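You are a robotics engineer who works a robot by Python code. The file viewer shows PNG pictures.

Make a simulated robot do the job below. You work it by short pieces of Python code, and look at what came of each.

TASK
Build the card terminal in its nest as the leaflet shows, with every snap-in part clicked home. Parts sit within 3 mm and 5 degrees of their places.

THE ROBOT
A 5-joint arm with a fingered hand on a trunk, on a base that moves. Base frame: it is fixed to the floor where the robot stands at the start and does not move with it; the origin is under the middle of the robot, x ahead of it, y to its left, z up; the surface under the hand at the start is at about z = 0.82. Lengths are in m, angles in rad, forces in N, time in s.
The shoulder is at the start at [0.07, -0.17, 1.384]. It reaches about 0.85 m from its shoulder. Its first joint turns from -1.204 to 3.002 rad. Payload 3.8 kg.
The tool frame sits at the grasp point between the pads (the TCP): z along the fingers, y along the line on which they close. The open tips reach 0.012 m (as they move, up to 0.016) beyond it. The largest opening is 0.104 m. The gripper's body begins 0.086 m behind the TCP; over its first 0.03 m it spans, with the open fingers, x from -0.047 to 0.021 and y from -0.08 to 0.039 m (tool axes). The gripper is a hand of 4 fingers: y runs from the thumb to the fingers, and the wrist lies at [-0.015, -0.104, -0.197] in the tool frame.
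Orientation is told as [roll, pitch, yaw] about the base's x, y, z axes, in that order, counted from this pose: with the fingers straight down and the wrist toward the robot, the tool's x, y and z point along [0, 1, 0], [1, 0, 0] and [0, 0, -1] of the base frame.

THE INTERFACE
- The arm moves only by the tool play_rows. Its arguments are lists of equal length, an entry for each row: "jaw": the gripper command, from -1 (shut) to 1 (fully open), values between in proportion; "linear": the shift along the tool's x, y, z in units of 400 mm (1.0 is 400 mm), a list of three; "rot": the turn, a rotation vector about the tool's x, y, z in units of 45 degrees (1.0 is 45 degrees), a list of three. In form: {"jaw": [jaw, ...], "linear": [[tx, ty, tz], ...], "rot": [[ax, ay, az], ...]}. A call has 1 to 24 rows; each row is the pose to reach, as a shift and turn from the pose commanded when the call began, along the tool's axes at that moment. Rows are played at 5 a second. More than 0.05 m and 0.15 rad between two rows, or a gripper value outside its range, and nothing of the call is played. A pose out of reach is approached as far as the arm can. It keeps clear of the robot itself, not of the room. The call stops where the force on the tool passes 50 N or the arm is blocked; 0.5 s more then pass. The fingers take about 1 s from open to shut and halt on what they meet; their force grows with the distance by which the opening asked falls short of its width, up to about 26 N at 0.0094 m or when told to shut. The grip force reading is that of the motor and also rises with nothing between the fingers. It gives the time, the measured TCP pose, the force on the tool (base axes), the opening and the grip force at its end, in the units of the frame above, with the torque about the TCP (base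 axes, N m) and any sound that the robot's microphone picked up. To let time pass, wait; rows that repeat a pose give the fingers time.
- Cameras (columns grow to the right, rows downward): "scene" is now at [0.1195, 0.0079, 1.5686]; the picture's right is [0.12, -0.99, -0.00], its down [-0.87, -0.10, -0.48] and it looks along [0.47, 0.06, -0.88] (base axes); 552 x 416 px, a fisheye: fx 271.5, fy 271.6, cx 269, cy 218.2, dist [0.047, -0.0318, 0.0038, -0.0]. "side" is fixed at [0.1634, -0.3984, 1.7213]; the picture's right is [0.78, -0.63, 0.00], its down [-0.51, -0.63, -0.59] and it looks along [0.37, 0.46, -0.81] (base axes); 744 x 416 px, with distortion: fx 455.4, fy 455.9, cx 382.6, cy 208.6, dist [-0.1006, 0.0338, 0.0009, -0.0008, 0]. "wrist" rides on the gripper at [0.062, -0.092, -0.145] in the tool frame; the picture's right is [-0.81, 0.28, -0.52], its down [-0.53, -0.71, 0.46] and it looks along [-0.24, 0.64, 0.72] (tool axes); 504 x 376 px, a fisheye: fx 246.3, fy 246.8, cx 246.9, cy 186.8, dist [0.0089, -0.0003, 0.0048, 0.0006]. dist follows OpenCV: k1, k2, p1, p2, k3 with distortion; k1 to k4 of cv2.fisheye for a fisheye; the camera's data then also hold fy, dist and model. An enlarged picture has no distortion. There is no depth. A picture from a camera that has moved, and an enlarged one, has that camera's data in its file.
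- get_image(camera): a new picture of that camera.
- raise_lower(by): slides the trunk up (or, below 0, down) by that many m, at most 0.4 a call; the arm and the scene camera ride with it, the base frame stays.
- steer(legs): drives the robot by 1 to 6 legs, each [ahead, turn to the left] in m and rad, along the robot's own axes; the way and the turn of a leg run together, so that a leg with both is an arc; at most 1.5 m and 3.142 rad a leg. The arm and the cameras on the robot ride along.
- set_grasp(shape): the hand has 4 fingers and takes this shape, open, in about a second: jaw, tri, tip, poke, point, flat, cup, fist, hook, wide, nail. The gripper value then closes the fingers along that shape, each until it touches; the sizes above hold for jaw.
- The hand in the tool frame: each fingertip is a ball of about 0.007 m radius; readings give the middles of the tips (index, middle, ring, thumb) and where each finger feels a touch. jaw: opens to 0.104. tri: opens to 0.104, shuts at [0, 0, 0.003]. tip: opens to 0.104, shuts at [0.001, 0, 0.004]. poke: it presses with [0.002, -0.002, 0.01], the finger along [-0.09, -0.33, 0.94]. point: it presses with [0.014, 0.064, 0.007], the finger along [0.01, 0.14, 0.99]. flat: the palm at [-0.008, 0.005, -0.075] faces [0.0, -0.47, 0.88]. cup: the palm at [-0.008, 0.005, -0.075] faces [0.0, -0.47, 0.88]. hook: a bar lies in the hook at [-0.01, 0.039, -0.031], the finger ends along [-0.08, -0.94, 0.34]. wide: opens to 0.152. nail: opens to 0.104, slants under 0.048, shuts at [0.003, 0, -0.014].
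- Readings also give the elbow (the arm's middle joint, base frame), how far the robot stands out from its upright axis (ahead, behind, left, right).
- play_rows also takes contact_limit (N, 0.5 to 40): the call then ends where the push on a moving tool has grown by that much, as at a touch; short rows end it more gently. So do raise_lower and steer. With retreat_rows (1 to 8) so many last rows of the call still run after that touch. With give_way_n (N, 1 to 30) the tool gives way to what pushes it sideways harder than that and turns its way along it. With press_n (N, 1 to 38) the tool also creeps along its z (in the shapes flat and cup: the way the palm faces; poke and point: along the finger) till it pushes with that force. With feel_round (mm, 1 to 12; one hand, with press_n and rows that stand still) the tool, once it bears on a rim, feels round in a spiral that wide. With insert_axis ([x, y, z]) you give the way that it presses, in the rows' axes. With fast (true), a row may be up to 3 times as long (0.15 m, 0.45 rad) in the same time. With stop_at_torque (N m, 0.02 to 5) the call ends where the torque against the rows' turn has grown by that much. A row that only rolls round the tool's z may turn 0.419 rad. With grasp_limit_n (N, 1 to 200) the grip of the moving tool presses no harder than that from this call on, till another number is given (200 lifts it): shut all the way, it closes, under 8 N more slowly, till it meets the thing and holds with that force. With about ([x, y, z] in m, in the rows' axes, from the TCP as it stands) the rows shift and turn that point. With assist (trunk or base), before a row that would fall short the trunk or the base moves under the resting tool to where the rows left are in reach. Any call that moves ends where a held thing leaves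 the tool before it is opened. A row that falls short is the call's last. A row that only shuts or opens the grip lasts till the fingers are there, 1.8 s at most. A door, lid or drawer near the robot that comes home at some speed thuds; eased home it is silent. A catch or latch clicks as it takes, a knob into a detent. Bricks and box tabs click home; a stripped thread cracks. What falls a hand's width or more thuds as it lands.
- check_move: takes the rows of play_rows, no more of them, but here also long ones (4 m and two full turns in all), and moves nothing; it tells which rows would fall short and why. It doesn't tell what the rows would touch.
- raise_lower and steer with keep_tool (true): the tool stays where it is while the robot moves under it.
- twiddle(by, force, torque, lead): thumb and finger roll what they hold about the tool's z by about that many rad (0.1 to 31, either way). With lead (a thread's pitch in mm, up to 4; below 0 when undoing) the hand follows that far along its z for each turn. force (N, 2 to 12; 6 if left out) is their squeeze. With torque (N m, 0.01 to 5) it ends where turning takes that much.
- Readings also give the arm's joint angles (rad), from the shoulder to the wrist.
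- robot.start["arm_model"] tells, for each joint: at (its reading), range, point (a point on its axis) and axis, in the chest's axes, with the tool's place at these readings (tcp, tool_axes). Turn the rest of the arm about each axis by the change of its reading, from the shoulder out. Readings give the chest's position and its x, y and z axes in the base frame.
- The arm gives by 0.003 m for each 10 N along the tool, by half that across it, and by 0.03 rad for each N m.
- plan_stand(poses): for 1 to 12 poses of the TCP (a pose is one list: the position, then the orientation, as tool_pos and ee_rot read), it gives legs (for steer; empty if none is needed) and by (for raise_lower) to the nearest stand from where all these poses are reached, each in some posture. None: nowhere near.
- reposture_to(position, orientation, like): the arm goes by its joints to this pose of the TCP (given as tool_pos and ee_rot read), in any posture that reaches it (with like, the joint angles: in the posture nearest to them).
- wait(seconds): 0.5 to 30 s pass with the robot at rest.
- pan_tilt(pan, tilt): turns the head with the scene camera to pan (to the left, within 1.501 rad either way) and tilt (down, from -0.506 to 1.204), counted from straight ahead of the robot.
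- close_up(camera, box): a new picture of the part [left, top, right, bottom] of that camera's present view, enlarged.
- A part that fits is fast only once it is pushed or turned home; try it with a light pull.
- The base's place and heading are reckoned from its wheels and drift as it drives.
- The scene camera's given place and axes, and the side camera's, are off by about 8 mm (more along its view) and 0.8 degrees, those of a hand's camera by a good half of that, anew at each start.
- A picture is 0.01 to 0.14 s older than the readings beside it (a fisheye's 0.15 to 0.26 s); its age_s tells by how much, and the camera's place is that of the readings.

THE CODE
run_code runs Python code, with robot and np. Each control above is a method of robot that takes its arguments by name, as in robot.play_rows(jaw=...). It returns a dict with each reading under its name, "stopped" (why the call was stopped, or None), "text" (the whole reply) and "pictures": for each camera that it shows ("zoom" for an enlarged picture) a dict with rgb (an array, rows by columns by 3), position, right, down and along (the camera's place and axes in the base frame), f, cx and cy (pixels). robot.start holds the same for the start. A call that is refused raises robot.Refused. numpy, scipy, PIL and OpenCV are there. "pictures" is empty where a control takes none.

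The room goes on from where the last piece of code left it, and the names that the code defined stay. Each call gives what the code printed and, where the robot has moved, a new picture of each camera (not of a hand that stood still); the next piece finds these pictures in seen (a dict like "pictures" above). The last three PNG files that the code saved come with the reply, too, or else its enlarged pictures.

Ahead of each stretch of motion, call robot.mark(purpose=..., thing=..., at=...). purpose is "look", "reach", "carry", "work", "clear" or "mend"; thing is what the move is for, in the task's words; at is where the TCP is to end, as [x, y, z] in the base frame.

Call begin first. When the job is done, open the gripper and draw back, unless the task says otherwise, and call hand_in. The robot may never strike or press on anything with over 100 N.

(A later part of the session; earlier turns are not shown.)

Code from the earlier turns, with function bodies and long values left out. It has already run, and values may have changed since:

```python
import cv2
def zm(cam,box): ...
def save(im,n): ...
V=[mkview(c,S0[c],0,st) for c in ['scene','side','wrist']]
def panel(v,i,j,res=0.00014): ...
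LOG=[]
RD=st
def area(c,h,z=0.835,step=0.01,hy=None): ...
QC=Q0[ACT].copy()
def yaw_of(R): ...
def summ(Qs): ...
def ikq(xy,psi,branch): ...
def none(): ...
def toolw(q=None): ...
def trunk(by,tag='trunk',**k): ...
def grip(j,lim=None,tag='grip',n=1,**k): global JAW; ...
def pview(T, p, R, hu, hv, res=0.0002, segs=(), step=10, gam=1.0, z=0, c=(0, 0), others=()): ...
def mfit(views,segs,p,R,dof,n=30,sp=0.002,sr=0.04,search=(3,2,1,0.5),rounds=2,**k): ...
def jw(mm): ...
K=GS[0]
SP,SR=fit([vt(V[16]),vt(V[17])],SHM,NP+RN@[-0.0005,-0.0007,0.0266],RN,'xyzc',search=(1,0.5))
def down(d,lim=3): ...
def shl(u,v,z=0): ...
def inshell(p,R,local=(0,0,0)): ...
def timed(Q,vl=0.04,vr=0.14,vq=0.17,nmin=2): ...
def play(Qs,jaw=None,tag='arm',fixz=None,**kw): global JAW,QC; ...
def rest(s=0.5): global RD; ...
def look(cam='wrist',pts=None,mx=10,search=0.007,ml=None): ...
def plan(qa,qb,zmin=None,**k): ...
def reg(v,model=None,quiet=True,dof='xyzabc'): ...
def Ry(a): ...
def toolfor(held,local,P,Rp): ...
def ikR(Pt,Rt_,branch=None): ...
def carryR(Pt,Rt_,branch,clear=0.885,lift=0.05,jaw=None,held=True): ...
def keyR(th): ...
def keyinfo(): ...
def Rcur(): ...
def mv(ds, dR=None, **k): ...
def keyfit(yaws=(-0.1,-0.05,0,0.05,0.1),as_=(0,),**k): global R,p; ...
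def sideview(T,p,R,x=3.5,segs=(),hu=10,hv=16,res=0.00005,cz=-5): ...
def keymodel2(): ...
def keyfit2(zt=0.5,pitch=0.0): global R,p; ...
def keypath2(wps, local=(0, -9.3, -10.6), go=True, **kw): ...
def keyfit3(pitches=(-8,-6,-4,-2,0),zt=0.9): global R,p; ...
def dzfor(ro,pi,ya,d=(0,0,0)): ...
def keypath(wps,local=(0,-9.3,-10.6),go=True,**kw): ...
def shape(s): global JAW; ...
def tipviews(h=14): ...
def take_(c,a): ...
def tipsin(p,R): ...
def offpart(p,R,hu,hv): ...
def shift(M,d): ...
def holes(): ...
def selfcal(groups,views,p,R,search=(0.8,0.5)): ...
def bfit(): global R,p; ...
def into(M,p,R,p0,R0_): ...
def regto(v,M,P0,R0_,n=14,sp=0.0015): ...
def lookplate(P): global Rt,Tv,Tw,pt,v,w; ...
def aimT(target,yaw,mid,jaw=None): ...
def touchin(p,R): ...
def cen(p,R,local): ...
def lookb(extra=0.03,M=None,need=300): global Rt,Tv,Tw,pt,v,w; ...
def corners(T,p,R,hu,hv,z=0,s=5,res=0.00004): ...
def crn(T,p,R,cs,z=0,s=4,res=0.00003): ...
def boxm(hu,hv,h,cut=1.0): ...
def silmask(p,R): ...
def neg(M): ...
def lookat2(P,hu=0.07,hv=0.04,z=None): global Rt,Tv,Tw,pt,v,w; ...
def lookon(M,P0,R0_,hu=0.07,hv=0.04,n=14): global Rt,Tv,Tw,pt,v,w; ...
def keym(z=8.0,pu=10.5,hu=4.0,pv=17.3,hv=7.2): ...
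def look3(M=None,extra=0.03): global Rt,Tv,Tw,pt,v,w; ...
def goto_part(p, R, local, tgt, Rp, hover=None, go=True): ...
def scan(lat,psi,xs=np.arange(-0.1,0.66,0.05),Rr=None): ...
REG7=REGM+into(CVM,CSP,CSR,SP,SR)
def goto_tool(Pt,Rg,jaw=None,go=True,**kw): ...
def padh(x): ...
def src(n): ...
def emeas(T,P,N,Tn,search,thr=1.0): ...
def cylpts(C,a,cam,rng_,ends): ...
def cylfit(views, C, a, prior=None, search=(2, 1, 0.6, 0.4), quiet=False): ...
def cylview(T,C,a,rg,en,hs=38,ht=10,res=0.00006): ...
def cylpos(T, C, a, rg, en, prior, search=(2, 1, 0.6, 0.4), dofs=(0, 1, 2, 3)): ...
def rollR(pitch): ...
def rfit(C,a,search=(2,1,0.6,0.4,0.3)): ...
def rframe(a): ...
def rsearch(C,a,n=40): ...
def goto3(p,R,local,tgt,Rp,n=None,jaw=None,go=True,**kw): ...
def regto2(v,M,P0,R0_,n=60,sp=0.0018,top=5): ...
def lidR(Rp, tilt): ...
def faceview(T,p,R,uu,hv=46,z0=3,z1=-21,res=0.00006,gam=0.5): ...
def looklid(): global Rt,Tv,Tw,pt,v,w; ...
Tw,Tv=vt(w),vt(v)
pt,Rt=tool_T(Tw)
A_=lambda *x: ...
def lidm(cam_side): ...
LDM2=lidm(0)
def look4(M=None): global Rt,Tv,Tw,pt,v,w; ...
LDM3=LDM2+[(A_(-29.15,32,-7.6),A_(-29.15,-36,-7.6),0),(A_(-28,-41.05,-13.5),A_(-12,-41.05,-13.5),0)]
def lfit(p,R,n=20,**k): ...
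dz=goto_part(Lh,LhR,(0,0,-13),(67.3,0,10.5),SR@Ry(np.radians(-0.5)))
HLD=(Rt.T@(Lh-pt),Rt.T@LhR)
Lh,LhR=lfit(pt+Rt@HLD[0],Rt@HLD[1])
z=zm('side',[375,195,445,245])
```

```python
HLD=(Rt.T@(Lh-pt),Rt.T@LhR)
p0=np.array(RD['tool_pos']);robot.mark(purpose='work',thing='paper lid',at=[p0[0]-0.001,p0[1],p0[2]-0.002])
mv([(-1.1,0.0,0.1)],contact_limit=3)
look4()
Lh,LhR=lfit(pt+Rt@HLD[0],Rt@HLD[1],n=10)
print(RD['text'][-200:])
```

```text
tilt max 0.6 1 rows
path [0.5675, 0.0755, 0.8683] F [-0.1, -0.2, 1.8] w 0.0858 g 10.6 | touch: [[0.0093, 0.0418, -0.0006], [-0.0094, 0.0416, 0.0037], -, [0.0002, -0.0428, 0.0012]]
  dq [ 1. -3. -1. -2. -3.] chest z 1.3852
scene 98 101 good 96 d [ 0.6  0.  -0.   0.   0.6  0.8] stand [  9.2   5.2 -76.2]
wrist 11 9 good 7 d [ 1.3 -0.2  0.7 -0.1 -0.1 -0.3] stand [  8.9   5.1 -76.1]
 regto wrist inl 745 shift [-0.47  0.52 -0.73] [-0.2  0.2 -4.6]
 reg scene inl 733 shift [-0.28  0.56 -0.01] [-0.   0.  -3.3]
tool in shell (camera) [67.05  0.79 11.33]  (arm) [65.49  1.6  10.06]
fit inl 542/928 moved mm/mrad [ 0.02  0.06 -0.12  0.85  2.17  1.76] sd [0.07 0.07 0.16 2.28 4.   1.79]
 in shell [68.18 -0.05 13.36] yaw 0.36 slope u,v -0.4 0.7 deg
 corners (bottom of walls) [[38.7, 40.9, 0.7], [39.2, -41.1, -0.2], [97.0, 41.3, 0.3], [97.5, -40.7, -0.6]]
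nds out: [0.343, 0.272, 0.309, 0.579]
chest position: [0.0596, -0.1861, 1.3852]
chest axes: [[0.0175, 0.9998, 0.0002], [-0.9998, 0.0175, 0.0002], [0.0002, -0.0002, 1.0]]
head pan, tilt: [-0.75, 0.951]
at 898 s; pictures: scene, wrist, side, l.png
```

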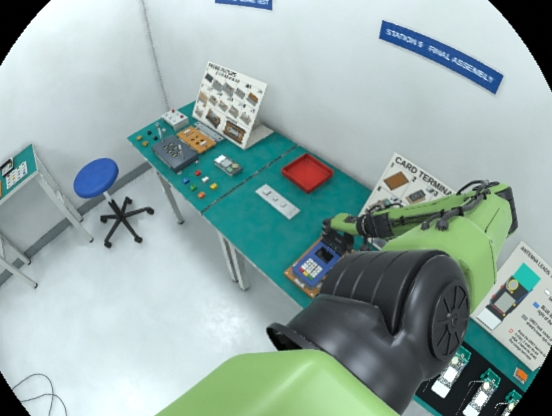

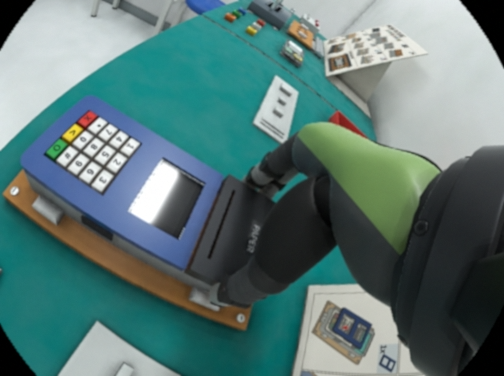

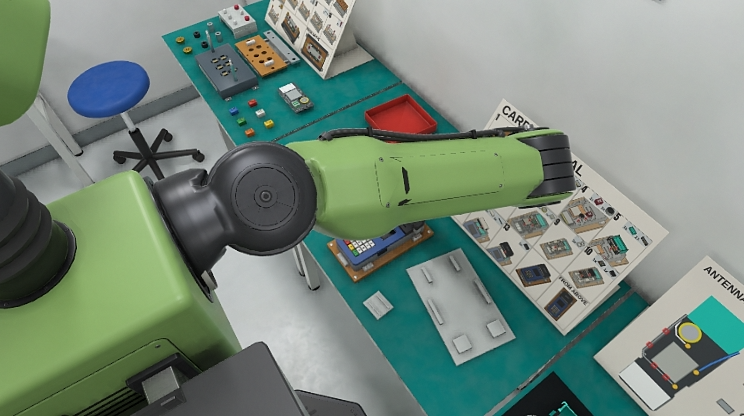

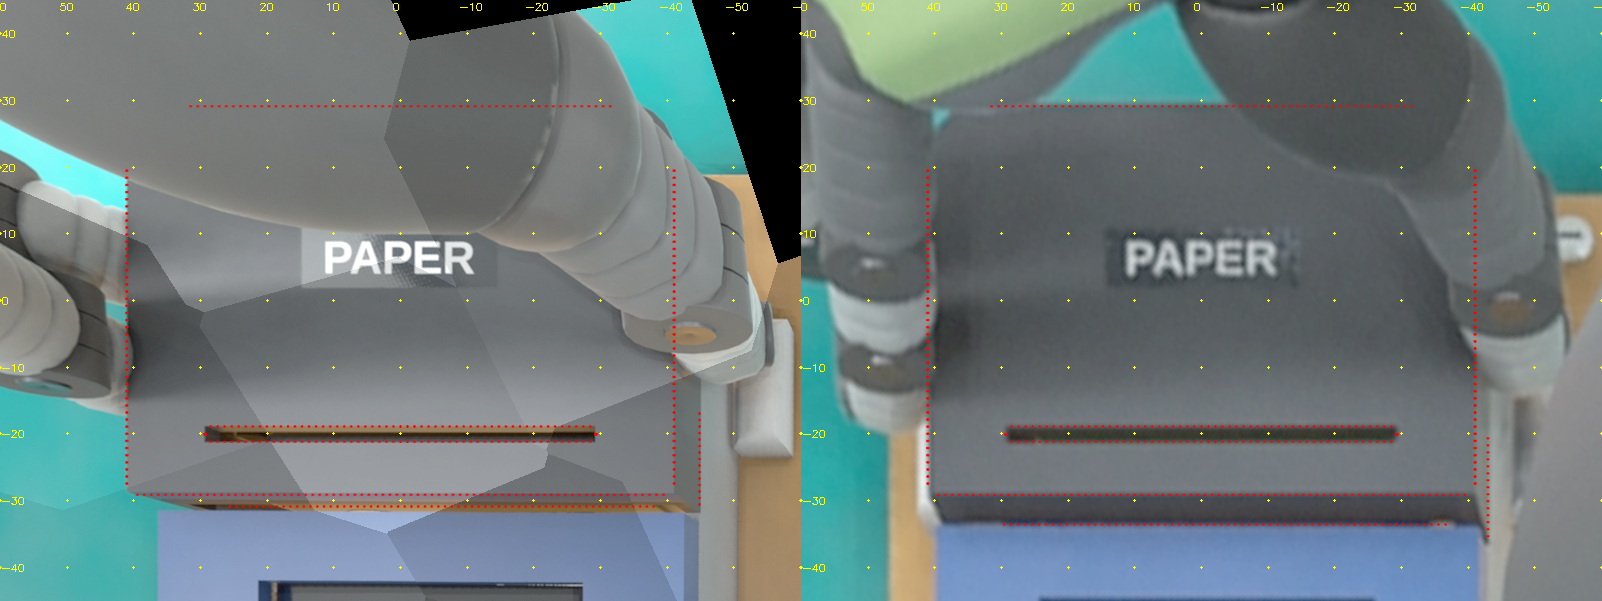

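```python
mv([(-1.3,0.0,0.1)],contact_limit=3)
look4()
Lh,LhR=lfit(pt+Rt@HLD[0],Rt@HLD[1],n=10)
if abs(cen(Lh,LhR,(0,0,0))[0]-67.05)<0.8:
    r=down(0.005,9);print(r['text'][-120:])
```

```text
tilt max 0.6 1 rows
path [0.5666, 0.0766, 0.8691] F [1.4, -0.4, 1.4] w 0.0858 g 10.4 | touch: [[0.0094, 0.0412, -0.001], [-0.0089, 0.0414, 0.0044], -, [0.0005, -0.0428, 0.0014]]
  dq [ 3. -6. -2. -2. -6.] chest z 1.3852
scene 101 101 good 96 d [ 0.6  0.  -0.   0.   0.6  0.8] stand [  9.3   5.2 -76.2]
wrist 11 8 good 8 d [ 2.1  0.   1.6 -0.1 -0.  -0.1] stand [  9.2   5.2 -76.4]
 regto wrist inl 696 shift [-0.75  0.43 -0.66] [ 0.3  0.1 -4.3]
 reg scene inl 731 shift [-0.34  0.55 -0.02] [-0.   0.  -3.1]
tool in shell (camera) [66.29  0.91 11.25]  (arm) [64.5   1.48 10.16]
fit inl 535/928 moved mm/mrad [-0.01 -0.01  0.01 -0.14 -0.16 -0.12] sd [0.07 0.07 0.14 2.15 2.46 1.47]
 in shell [67.51 -0.03 13.64] yaw 0.13 slope u,v -0.1 0.5 deg
 corners (bottom of walls) [[38.2, 41.0, 0.8], [38.4, -41.0, 0.0], [96.5, 41.2, 0.7], [96.7, -40.8, -0.1]]
trunk [0.5636, 0.076, 0.8669] F [2.1, -0.4, 9.8] w 0.0846 g 9.8 | touch: [[0.0083, 0.0414, -0.0029], [-0.0087, 0.0408, 0.0031], -, [0.0002, -0.0433, -0.0002]]
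  chest z 1.3832 moved -0.0020 dq [ 5. -6. -2. -3. -7.]
est axes: [[0.0176, 0.9998, 0.0007], [-0.9998, 0.0176, -0.0006], [-0.0006, -0.0007, 1.0]]
head pan, tilt: [-0.75, 0.951]
at 900 s; pictures: scene, wrist, side, l.png
```

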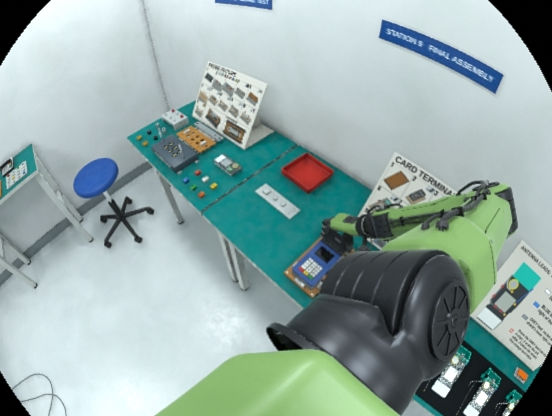

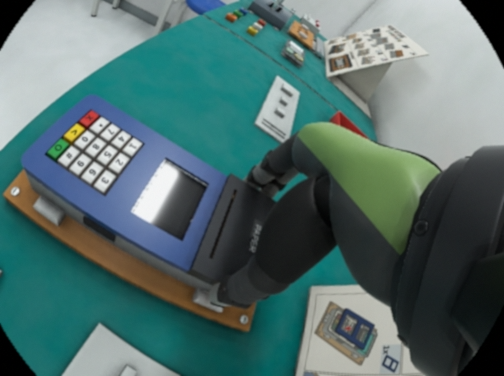

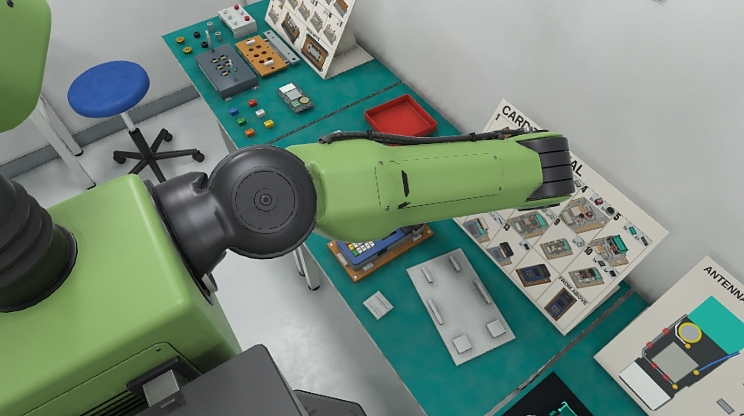

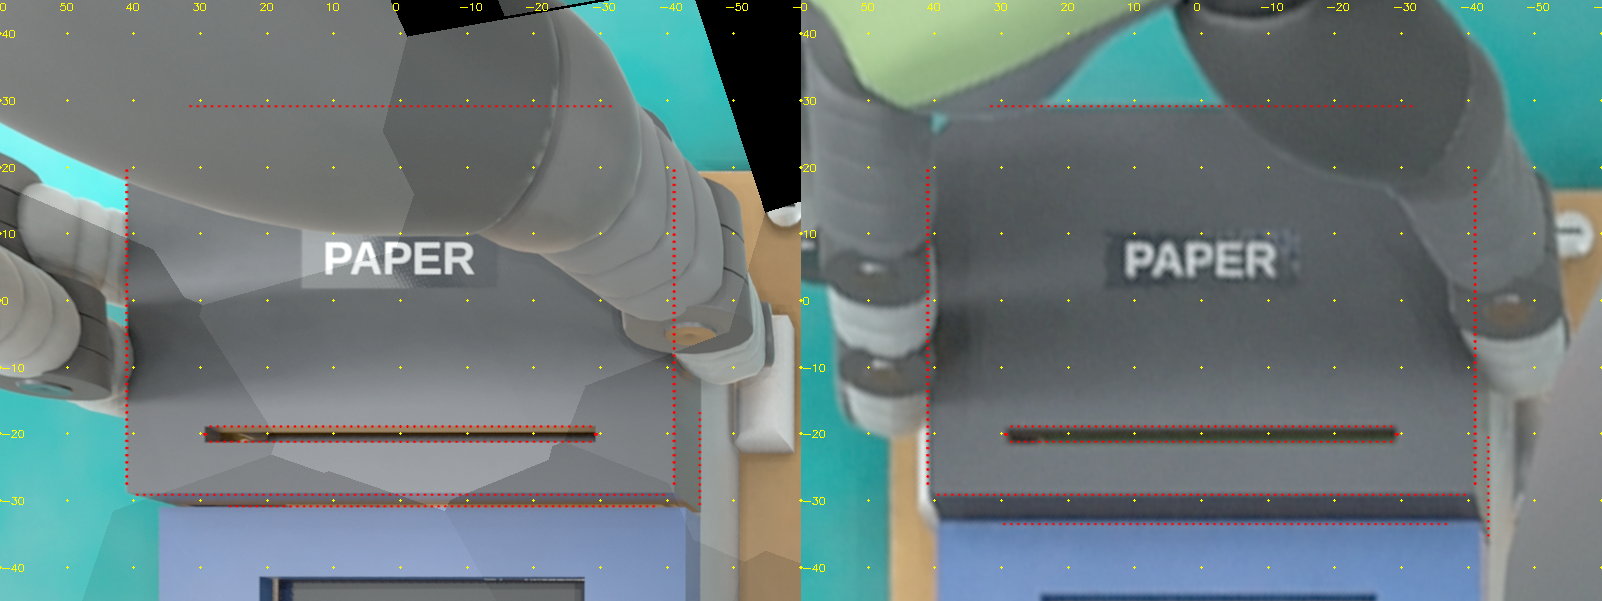

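```python
look4()
Lh,LhR=lfit(shl(67.2,0,13.4),SR.copy(),n=15)
z=zm('side',[375,195,445,245]);save(z['rgb'],'s.png')
for tg,r in LOG:
    if 'heard' in r.get('text',''): print(tg,r['time'],r['ft_force'],r.get('shape'),r['gripper_width'],[l for l in r['text'].split('\n') if 'heard' in l])
```

```text
scene 101 102 good 96 d [ 0.8  0.2 -0.1 -0.   0.3  0.4] stand [  9.1   5.1 -76.2]
wrist 7 8 good 8 d [ 2.3 -0.4  0.9  0.1 -0.5 -0.4] stand [  8.6   5.1 -75.3]
 regto wrist inl 696 shift [-0.79  0.41 -0.7 ] [ 0.2  0.1 -4.3]
 reg scene inl 736 shift [-0.5   0.4  -0.02] [-0.   0.  -3.4]
tool in shell (camera) [65.02  1.22  9.41]  (arm) [63.25  1.24  8.71]
fit inl 540/928 moved mm/mrad [-0.03 -0.02  0.04 -0.21 -1.35 -1.04] sd [0.07 0.07 0.15 2.13 3.71 1.72]
 in shell [66.68  0.14 13.36] yaw 0.00 slope u,v -0.1 0.7 deg
 corners (bottom of walls) [[37.5, 41.3, 0.6], [37.5, -40.7, -0.4], [95.8, 41.3, 0.5], [95.8, -40.7, -0.5]]
trunk 102.5 [0.8, -1.0, 2.3] tip 0.0 ['heard: snap']
trunk 168.8 [-0.2, -1.3, 10.4] tip 0.0 ['heard: snap']
trunk 213.3 [0.8, -1.4, 11.5] tip 0.0 ['heard: snap']
trunk 237.9 [-0.3, -0.4, 5.0] tip 0.0 ['heard: snap']
trunk 284.3 [-0.4, 0.1, 3.3] tip 0.0068 ['heard: snap']
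trunk 337.1 [-1.3, -0.9, 2.1] tip 0.0003 ['heard: snap']
nudge 514.0 [0.4, -0.4, 4.6] tip 0.0 ['heard: snap']
trunk 551.2 [-0.6, -2.0, 12.7] tip 0.0 ['heard: snap']
trunk 603.1 [0.9, -1.6, 2.8] nail 0.0 ['heard: snap']
trunk 631.1 [-0.7, -2.4, 0.2] nail 0.0183 ['heard: snap']
trunk 783.0 [-0.2, -0.8, 4.5] nail 0.0 ['heard: snap']
trunk 870.7 [-0.7, -0.8, 5.0] poke 0.0 ['heard: snap']
at 900 s; pictures: l.png, s.png
```

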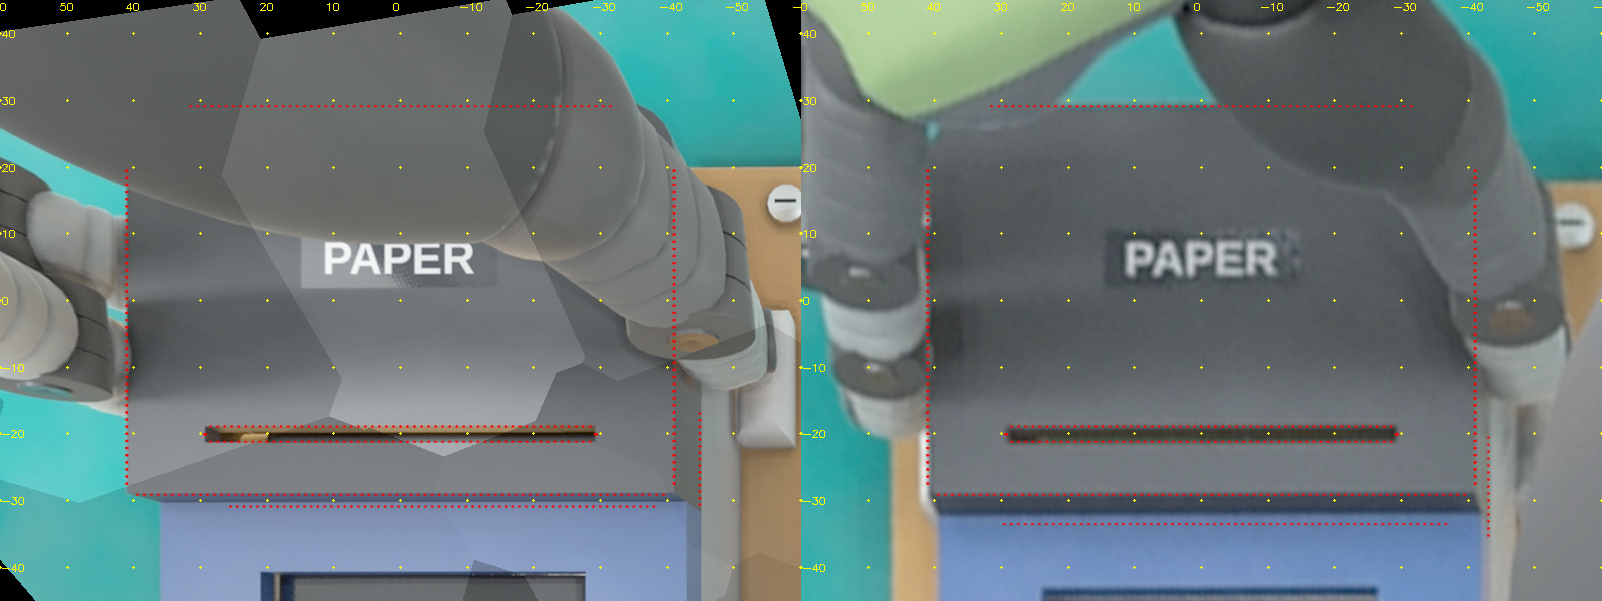

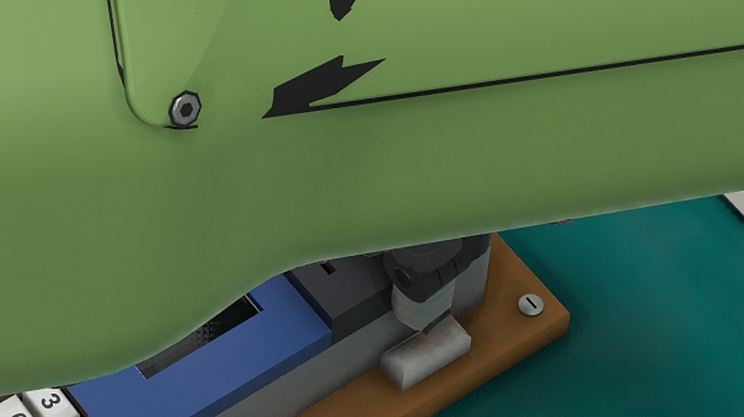

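```python
p0=np.array(RD['tool_pos']);robot.mark(purpose='clear',thing='paper lid',at=[p0[0],p0[1],p0[2]+0.024])
r=grip(jw(98));print([l for l in r['text'].split('\n') if 'heard' in l])
trunk(0.027)
robot.mark(purpose='work',thing='paper lid',at=[p0[0],p0[1],p0[2]+0.013])
grip(-1,9)
look4()
print('tips',np.round((pt+np.array(RD['fingertips'])@Rt.T-SP)@SR/K*1000,1).tolist())
Lh,LhR=lfit(shl(66.8,0,13.4),SR.copy(),n=15)
```

```text
grip [0.565, 0.077, 0.8658] F [0.0, -0.4, -0.5] w 0.0965 g 0.0 | mean force: [0.1, -0.11, 2.02] | heard: snap
  tips [[7.5, 55.8, 3.7], [-8.4, 55.3, 3.9], [-25.8, -7.1, -55.5], [0.5, -56.1, 2.7]]
['heard: snap']
trunk [0.5657, 0.0765, 0.8915] F [-0.2, 0.0, -0.7] w 0.0965 g 0.0 
  chest z 1.4095 moved 0.0261 dq [ 6. -9. -4. -3. -9.]
grip [0.5654, 0.0767, 0.8918] F [0.1, 0.1, 0.1] w 0.0043 g 0.1 | mean force: [0.12, 0.01, 0.04]
  tips [[8.7, 22.7, 4.2], [-9.1, 3.4, 3.8], [-24.7, -6.7, -55.6], [0.0, -7.0, 3.9]]
scene 96 94 good 88 d [ 0.9  0.6 -0.4 -0.   0.9  1.2] stand [  8.6   5.4 -76.4]
wrist 18 16 good 15 d [ 0.1  0.4  0.1 -0.  -0.1  0.5] stand [  8.7   5.7 -76.3]
 regto wrist inl 677 shift [-0.21  0.89 -1.23] [-0.1  0.1 -6.8]
 reg scene inl 697 shift [-0.43  0.27 -0.  ] [-0.  0. -4.]
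tool in shell (camera) [65.77  1.8  34.82]  (arm) [64.08  4.22 34.17]
tips [[57.9, 24.6, 30.8], [74.9, 4.9, 31.0], [90.4, -5.9, 89.8], [65.5, -5.1, 30.9]]
fit inl 580/928 moved mm/mrad [-0.    0.    0.    0.02 -0.25 -0.06] sd [0.06 0.05 0.14 2.18 3.5  1.53]
 in shell [66.91 -0.37 13.65] yaw 0.02 slope u,v 0.2 0.7 deg
 corners (bottom of walls) [[37.8, 40.8, 0.8], [37.8, -41.2, -0.2], [96.1, 40.8, 0.9], [96.1, -41.2, -0.1]]
at 908 s; pictures: scene, wrist, side, l.png
```

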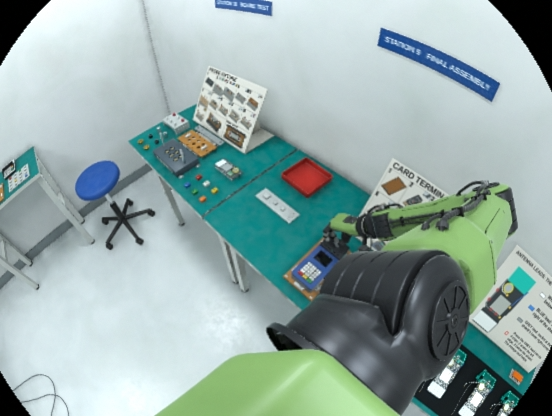

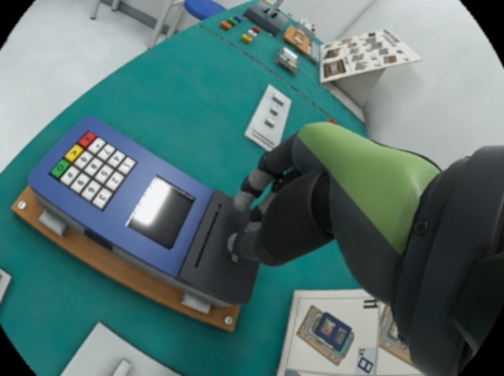

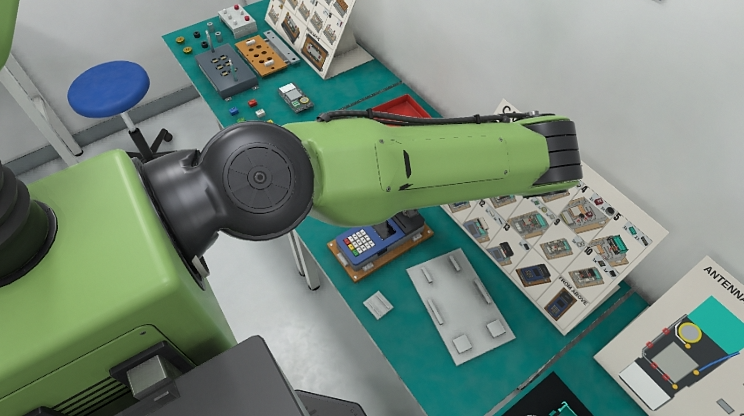

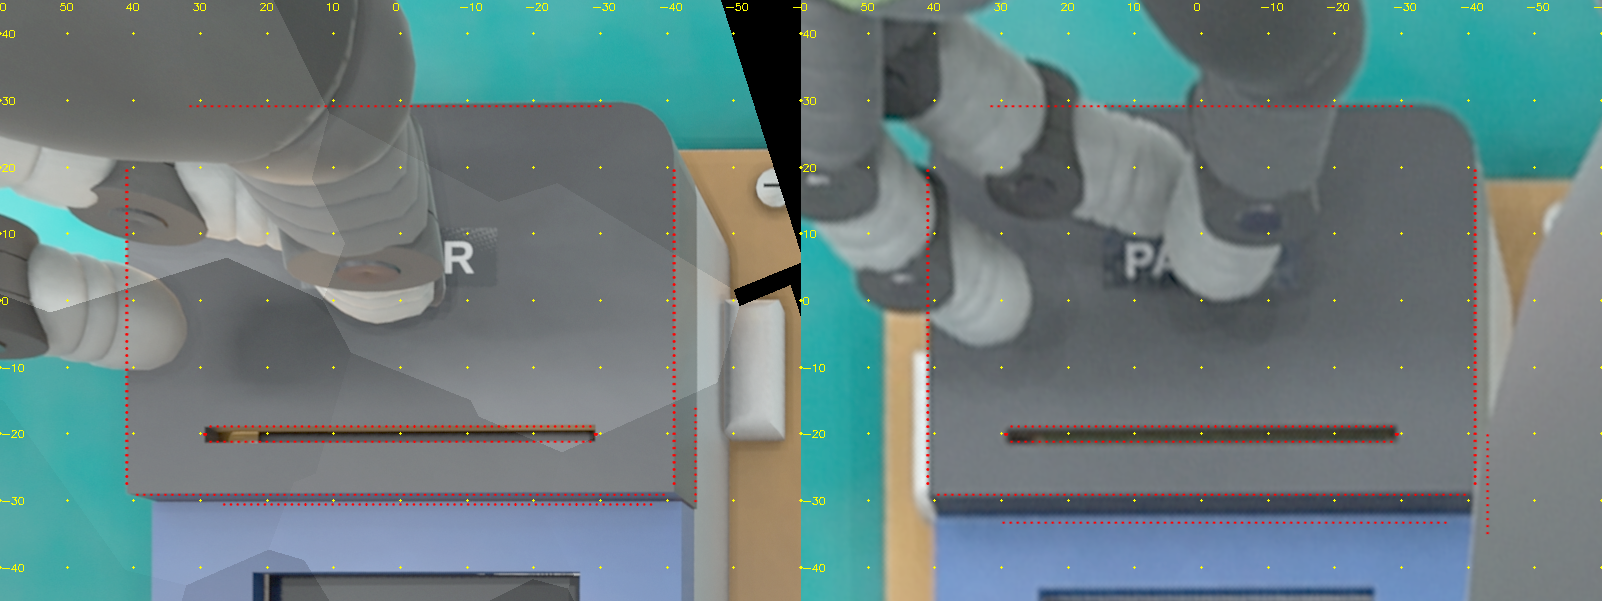

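```python
r=down(0.014,10);print([l for l in r['text'].split('\n') if 'heard' in l],RD['ft_force'],RD.get('touch'))
r=rest()
look4()
Lh,LhR=lfit(shl(66.9,0,13.4),SR.copy(),n=15)
```

```text
trunk [0.5663, 0.0766, 0.8822] F [-0.2, -0.1, 0.5] w 0.0 g 8.6 | stopped: contact
  chest z 1.3991 moved -0.0104 dq [ 3. -2. -2. -3. -4.]
[] [-0.2, -0.1, 0.5] None
rest z 0.8821 w 0.0 g 8.8 ['mean force: [0.07, -0.24, 0.17]']
scene 95 97 good 92 d [ 1.   0.6 -0.4  0.   0.8  1.2] stand [  8.6   5.3 -76.4]
wrist 11 10 good 6 d [-0.4  1.8  3.3 -0.2 -0.   2. ] stand [  9.2   6.8 -78.6]
 regto wrist inl 633 shift [ 0.77  2.23 -1.49] [  0.    0.3 -11.6]
 reg scene inl 728 shift [-0.35  0.65 -0.03] [-0.   0.  -3.1]
tool in shell (camera) [66.01  2.11 24.79]  (arm) [66.57  2.79 23.79]
fit inl 599/928 moved mm/mrad [-0.02 -0.07  0.28 -0.65 -8.13 -1.71] sd [0.06 0.05 0.17 1.99 4.79 1.47]
 in shell [66.82 -0.39 13.51] yaw 0.21 slope u,v -0.5 0.6 deg
 corners (bottom of walls) [[37.4, 40.6, 0.9], [37.7, -41.4, 0.1], [95.7, 40.9, 0.4], [96.0, -41.1, -0.5]]
at 910 s; pictures: scene, wrist, side, l.png
```

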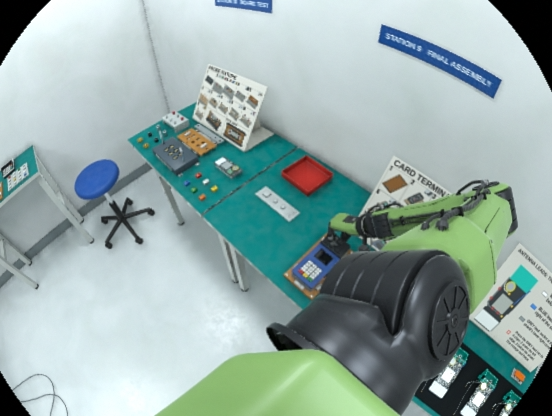

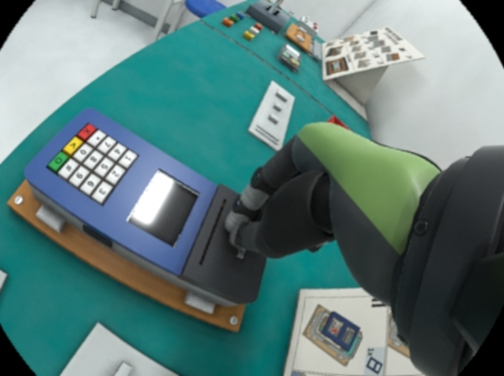

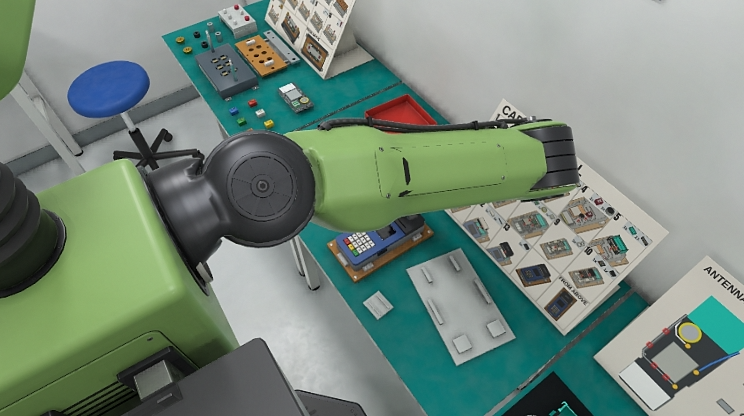

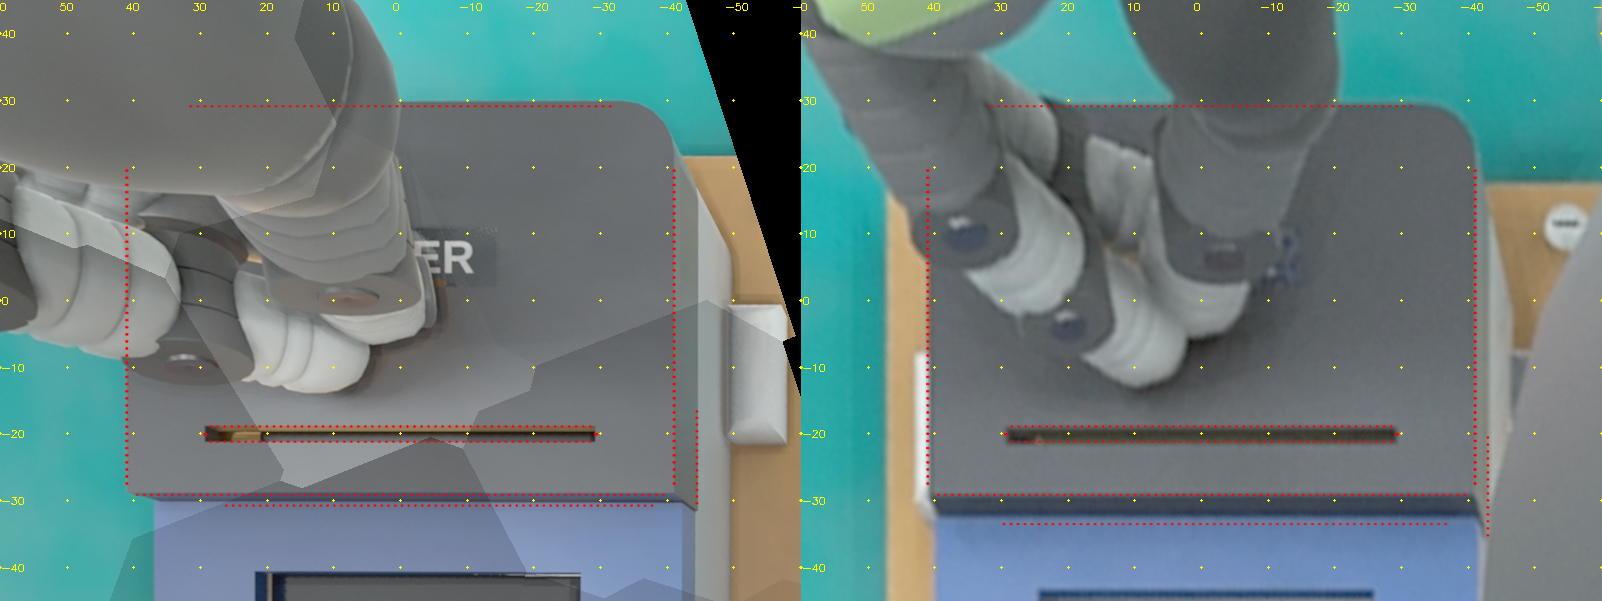

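```python
r=down(0.004,12);print([l for l in r['text'].split('\n') if 'heard' in l],RD['ft_force'],RD.get('touch'))
none()
```

```text
trunk [0.5656, 0.0776, 0.8815] F [-0.3, -1.3, 5.9] w 0.0 g 9.1 | touch: [-, -, -, [0.0009, -0.002, 0.0059]] | stopped: contact
  chest z 1.3963 moved -0.0028 dq [2. 5. 0. 0. 5.]
[] [-0.3, -1.3, 5.9] [None, None, None, [0.0009, -0.002, 0.0059]]
at 911 s; pictures: scene, wrist, side
```

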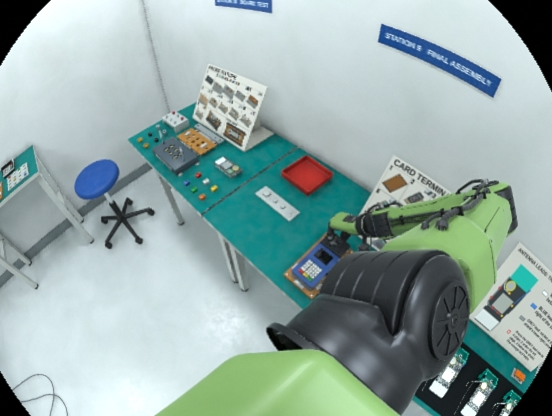

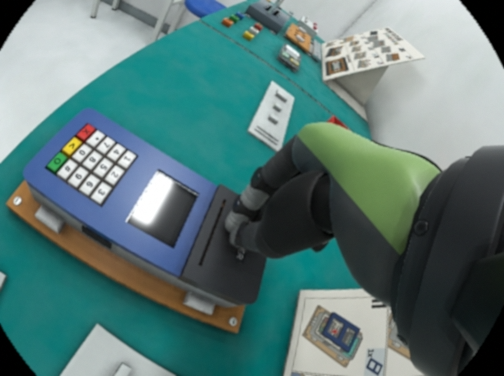

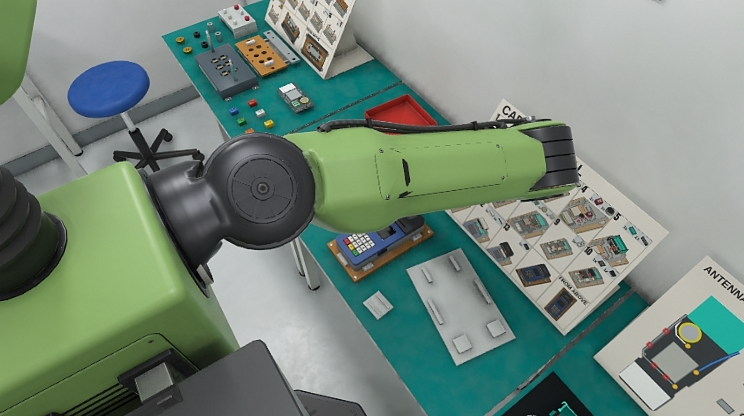

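```python
p0=np.array(RD['tool_pos'])
qb=ikq((0.39,-0.47),yaw_of(Rcur()),'fan');dp=toolw(qb)[0]-toolw()[0]
robot.mark(purpose='clear',thing='paper lid',at=list(p0+dp+[0,0,0.045]))
trunk(0.045)
Qs=timed(plan(QC,qb));summ(Qs);print(len(Qs))
if len(Qs)<6: Qs=[QC+(qb-QC)*(i+1)/6 for i in range(6)]
play(Qs,1.0);rest()
v=look('scene',area(SP,0.1,hy=0.04,z=0.86,step=0.02),mx=5,ml=4);w=look('wrist',area(SP,0.1,hy=0.04,z=0.86,step=0.018),mx=16,ml=4)
Tw=regto(w,REG7,SP,SR,n=24,sp=0.0018);Tv=reg(v,REG7)
LS=into(LDM2,shl(66.95,0,13.4),SR,SP,SR)
save(np.hstack([pview(Tw,SP,SR,118,62,res=0.00025,segs=LS,z=8,gam=0.7,step=20),pview(Tv,SP,SR,118,62,res=0.00025,segs=LS,z=8,gam=0.7,step=20)]),'p.png')
z=zm('side',[315,185,445,295]);save(z['rgb'],'s.png')
save(np.hstack([panel(V[0],2,3),panel(V[0],2,4)]),'pan.png')
```

```text
trunk [0.5676, 0.0785, 0.9267] F [0.1, -0.4, -0.3] w 0.0 g 8.9 
  chest z 1.4415 moved 0.0452 dq [ 1. -7. -2.  0. -7.]
6 rows; min [ 0.2824 -0.5013 -0.5083] max [ 0.39   -0.47   -0.4274] tilt 0.1
6
arm [0.5372, 0.1942, 1.0126] F [0.1, -0.3, -0.1] w 0.0881 g 0.0 
  dq [-4.  0.  2. -5.  1.] chest z 1.4422
rest z 1.0125 w 0.1013 g 0.0 ['mean force: [-0.23, 0.2, -0.04]']
scene 80 78 good 75 d [ 0.9 -0.   0.   0.   0.9  1.2] stand [  8.9   4.7 -76.3]
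wrist 14 52 good 35 d [ 0.2  0.5 -0.7 -0.9  0.9  0.6] stand [  8.7   4.2 -76.3]
 regto wrist inl 685 shift [-0.15  0.61 -1.07] [-0.1 -0.1 -5.3]
 reg scene inl 673 shift [-0.37  0.74 -0.02] [-0.   0.  -2.2]
at 916 s; pictures: scene, wrist, side, p.png, s.png, pan.png
```

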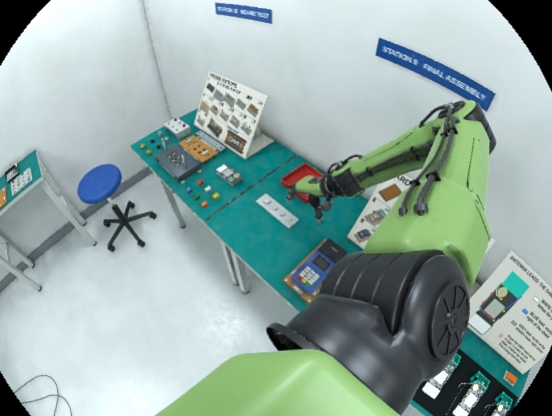

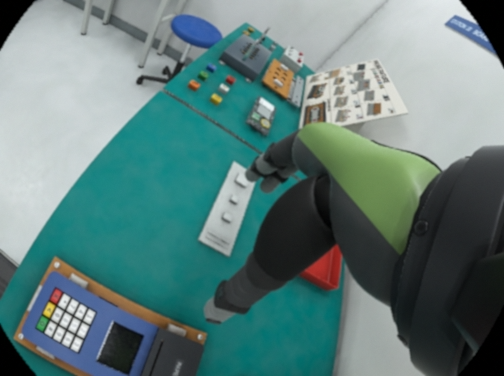

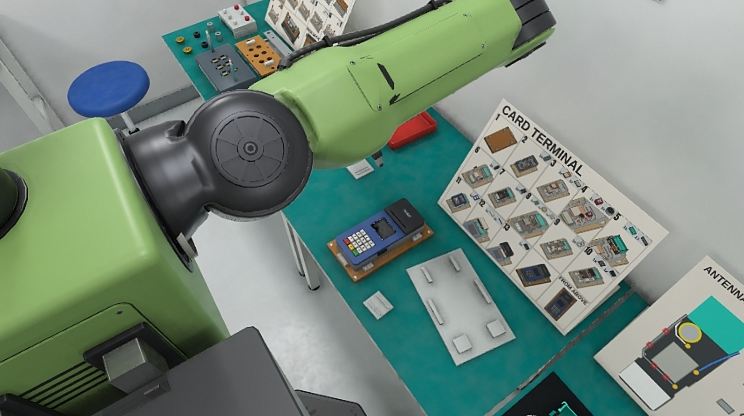

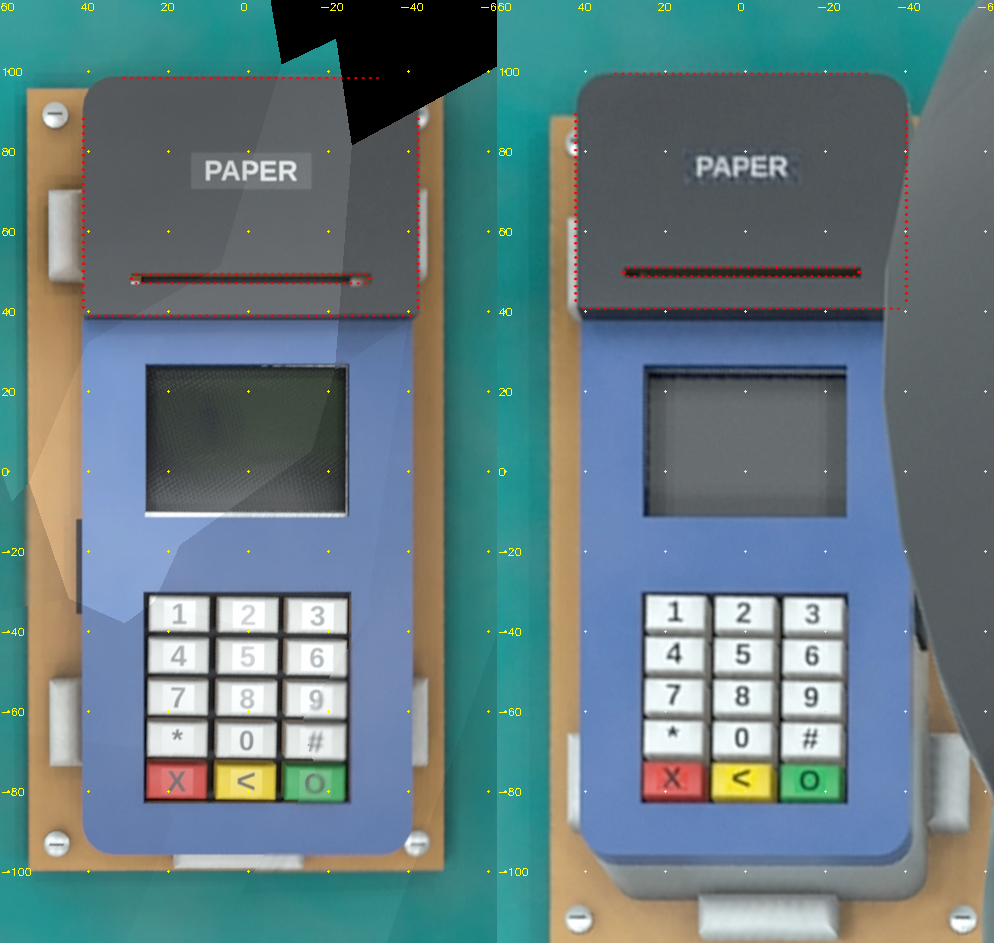

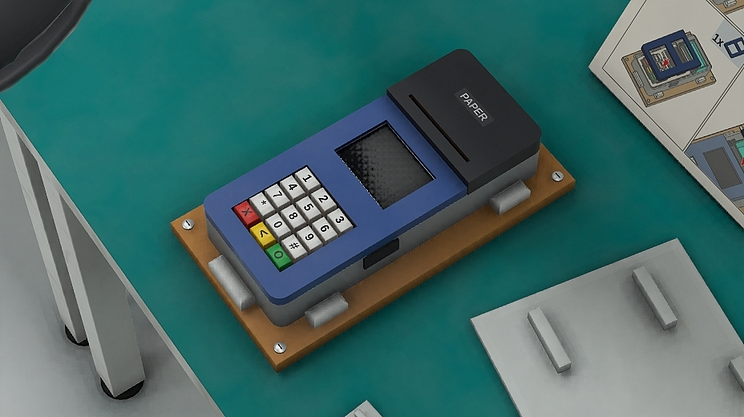

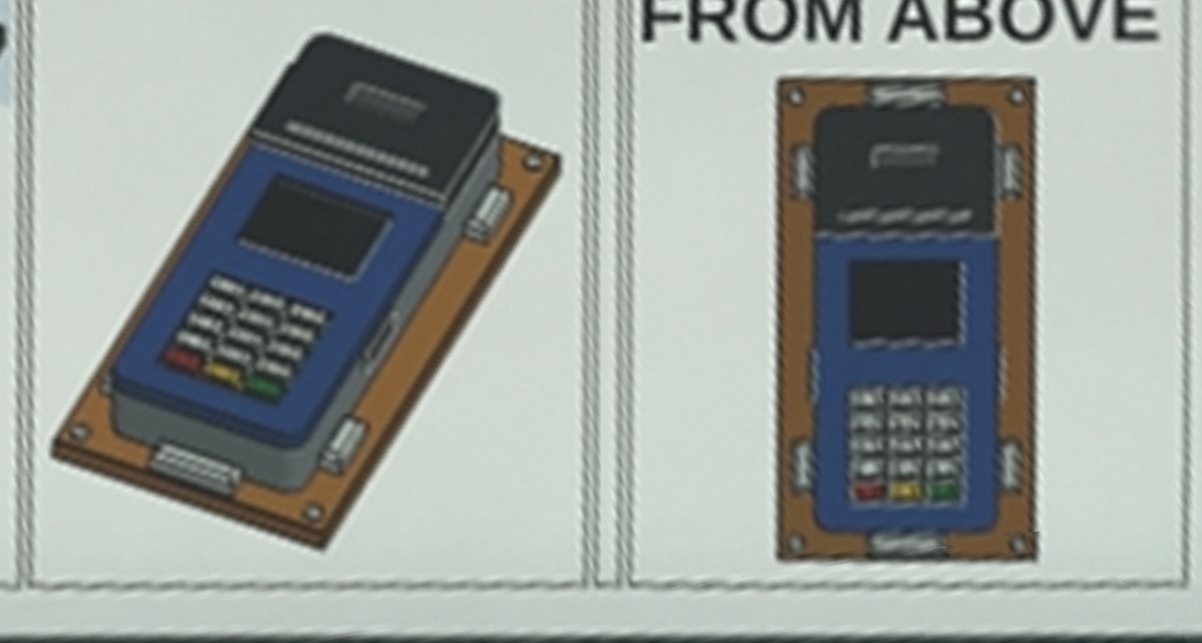

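```python
s0=robot.start['pictures']['side']['rgb'];s1=robot.get_image(camera='side')['pictures']['side']['rgb']
save(np.vstack([cv2.resize(s0,None,fx=1.6,fy=1.6,interpolation=cv2.INTER_CUBIC),cv2.resize(s1,None,fx=1.6,fy=1.6,interpolation=cv2.INTER_CUBIC)]),'cmp.png')
z=zm('scene',[235,150,345,240]);save(z['rgb'],'z.png')
print(RD['gripper_width'],RD['tool_pos'],RD.get('touch'))
```

```text
0.1013 [0.5375, 0.1941, 1.0125] None
at 916 s; pictures: cmp.png, z.png
```

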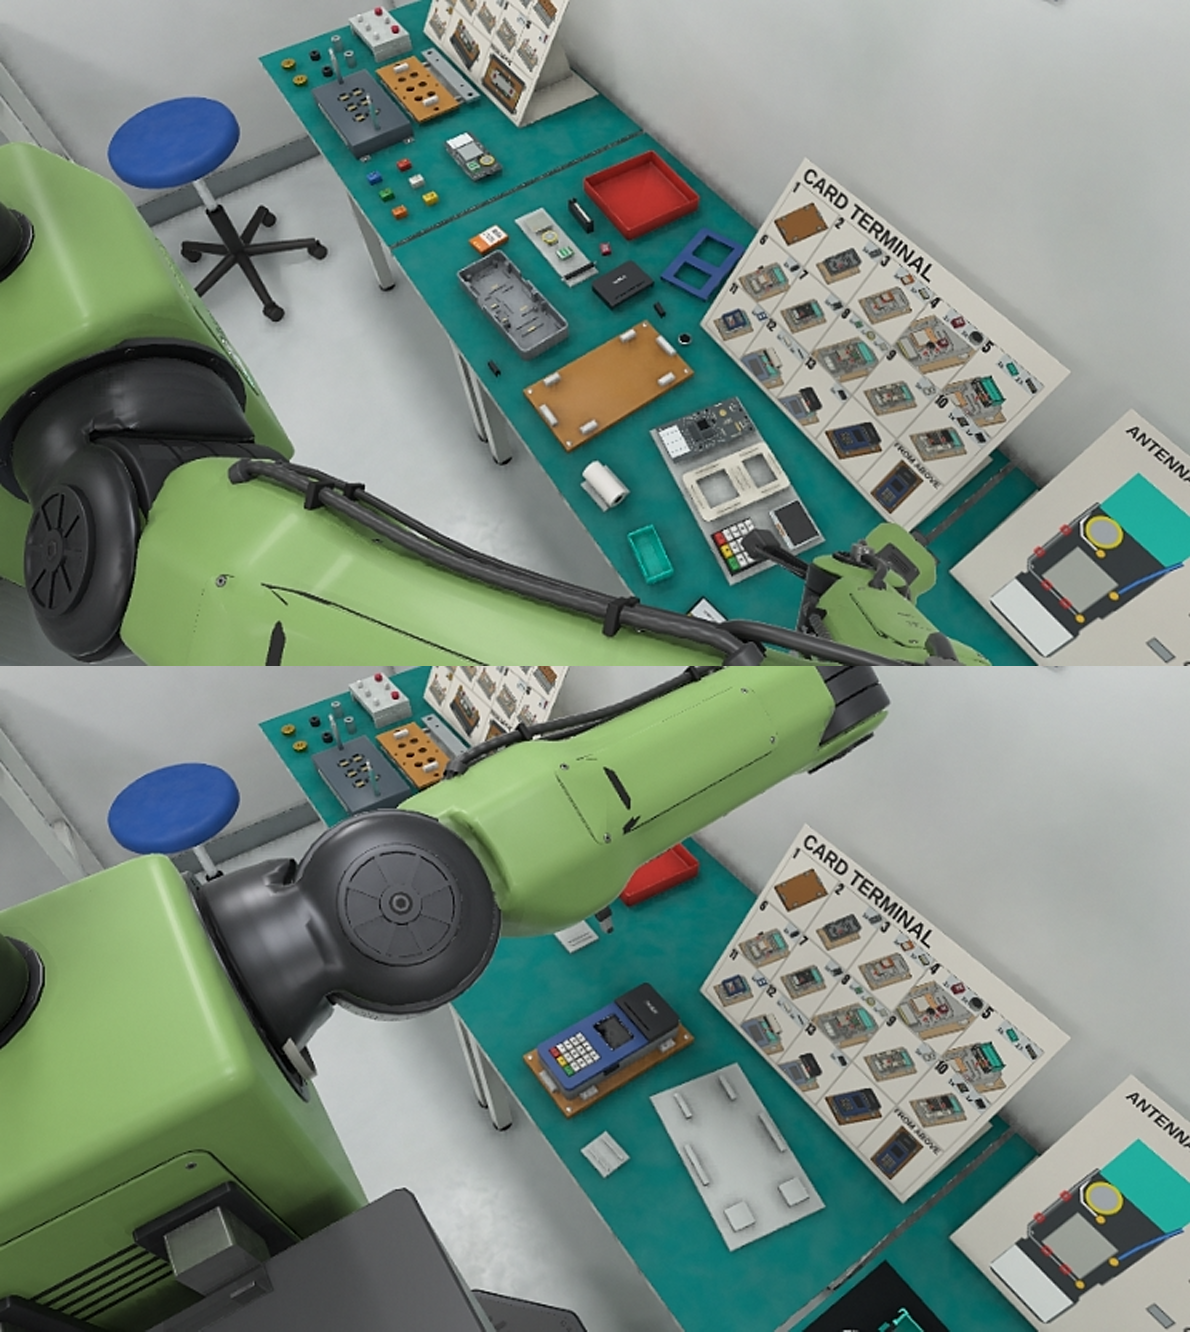

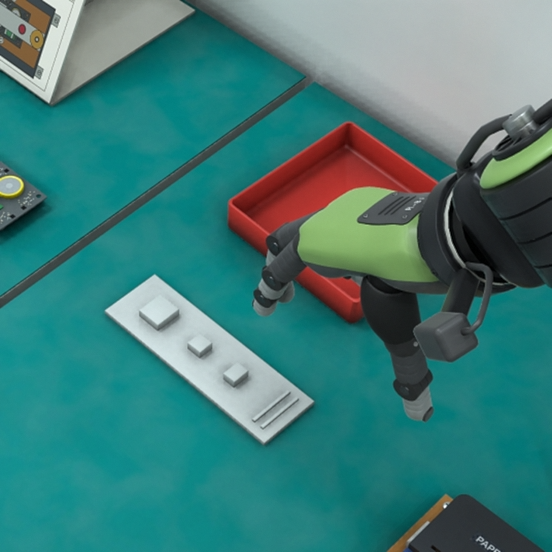

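Request:
hand_in()

```text
Handed in.
```

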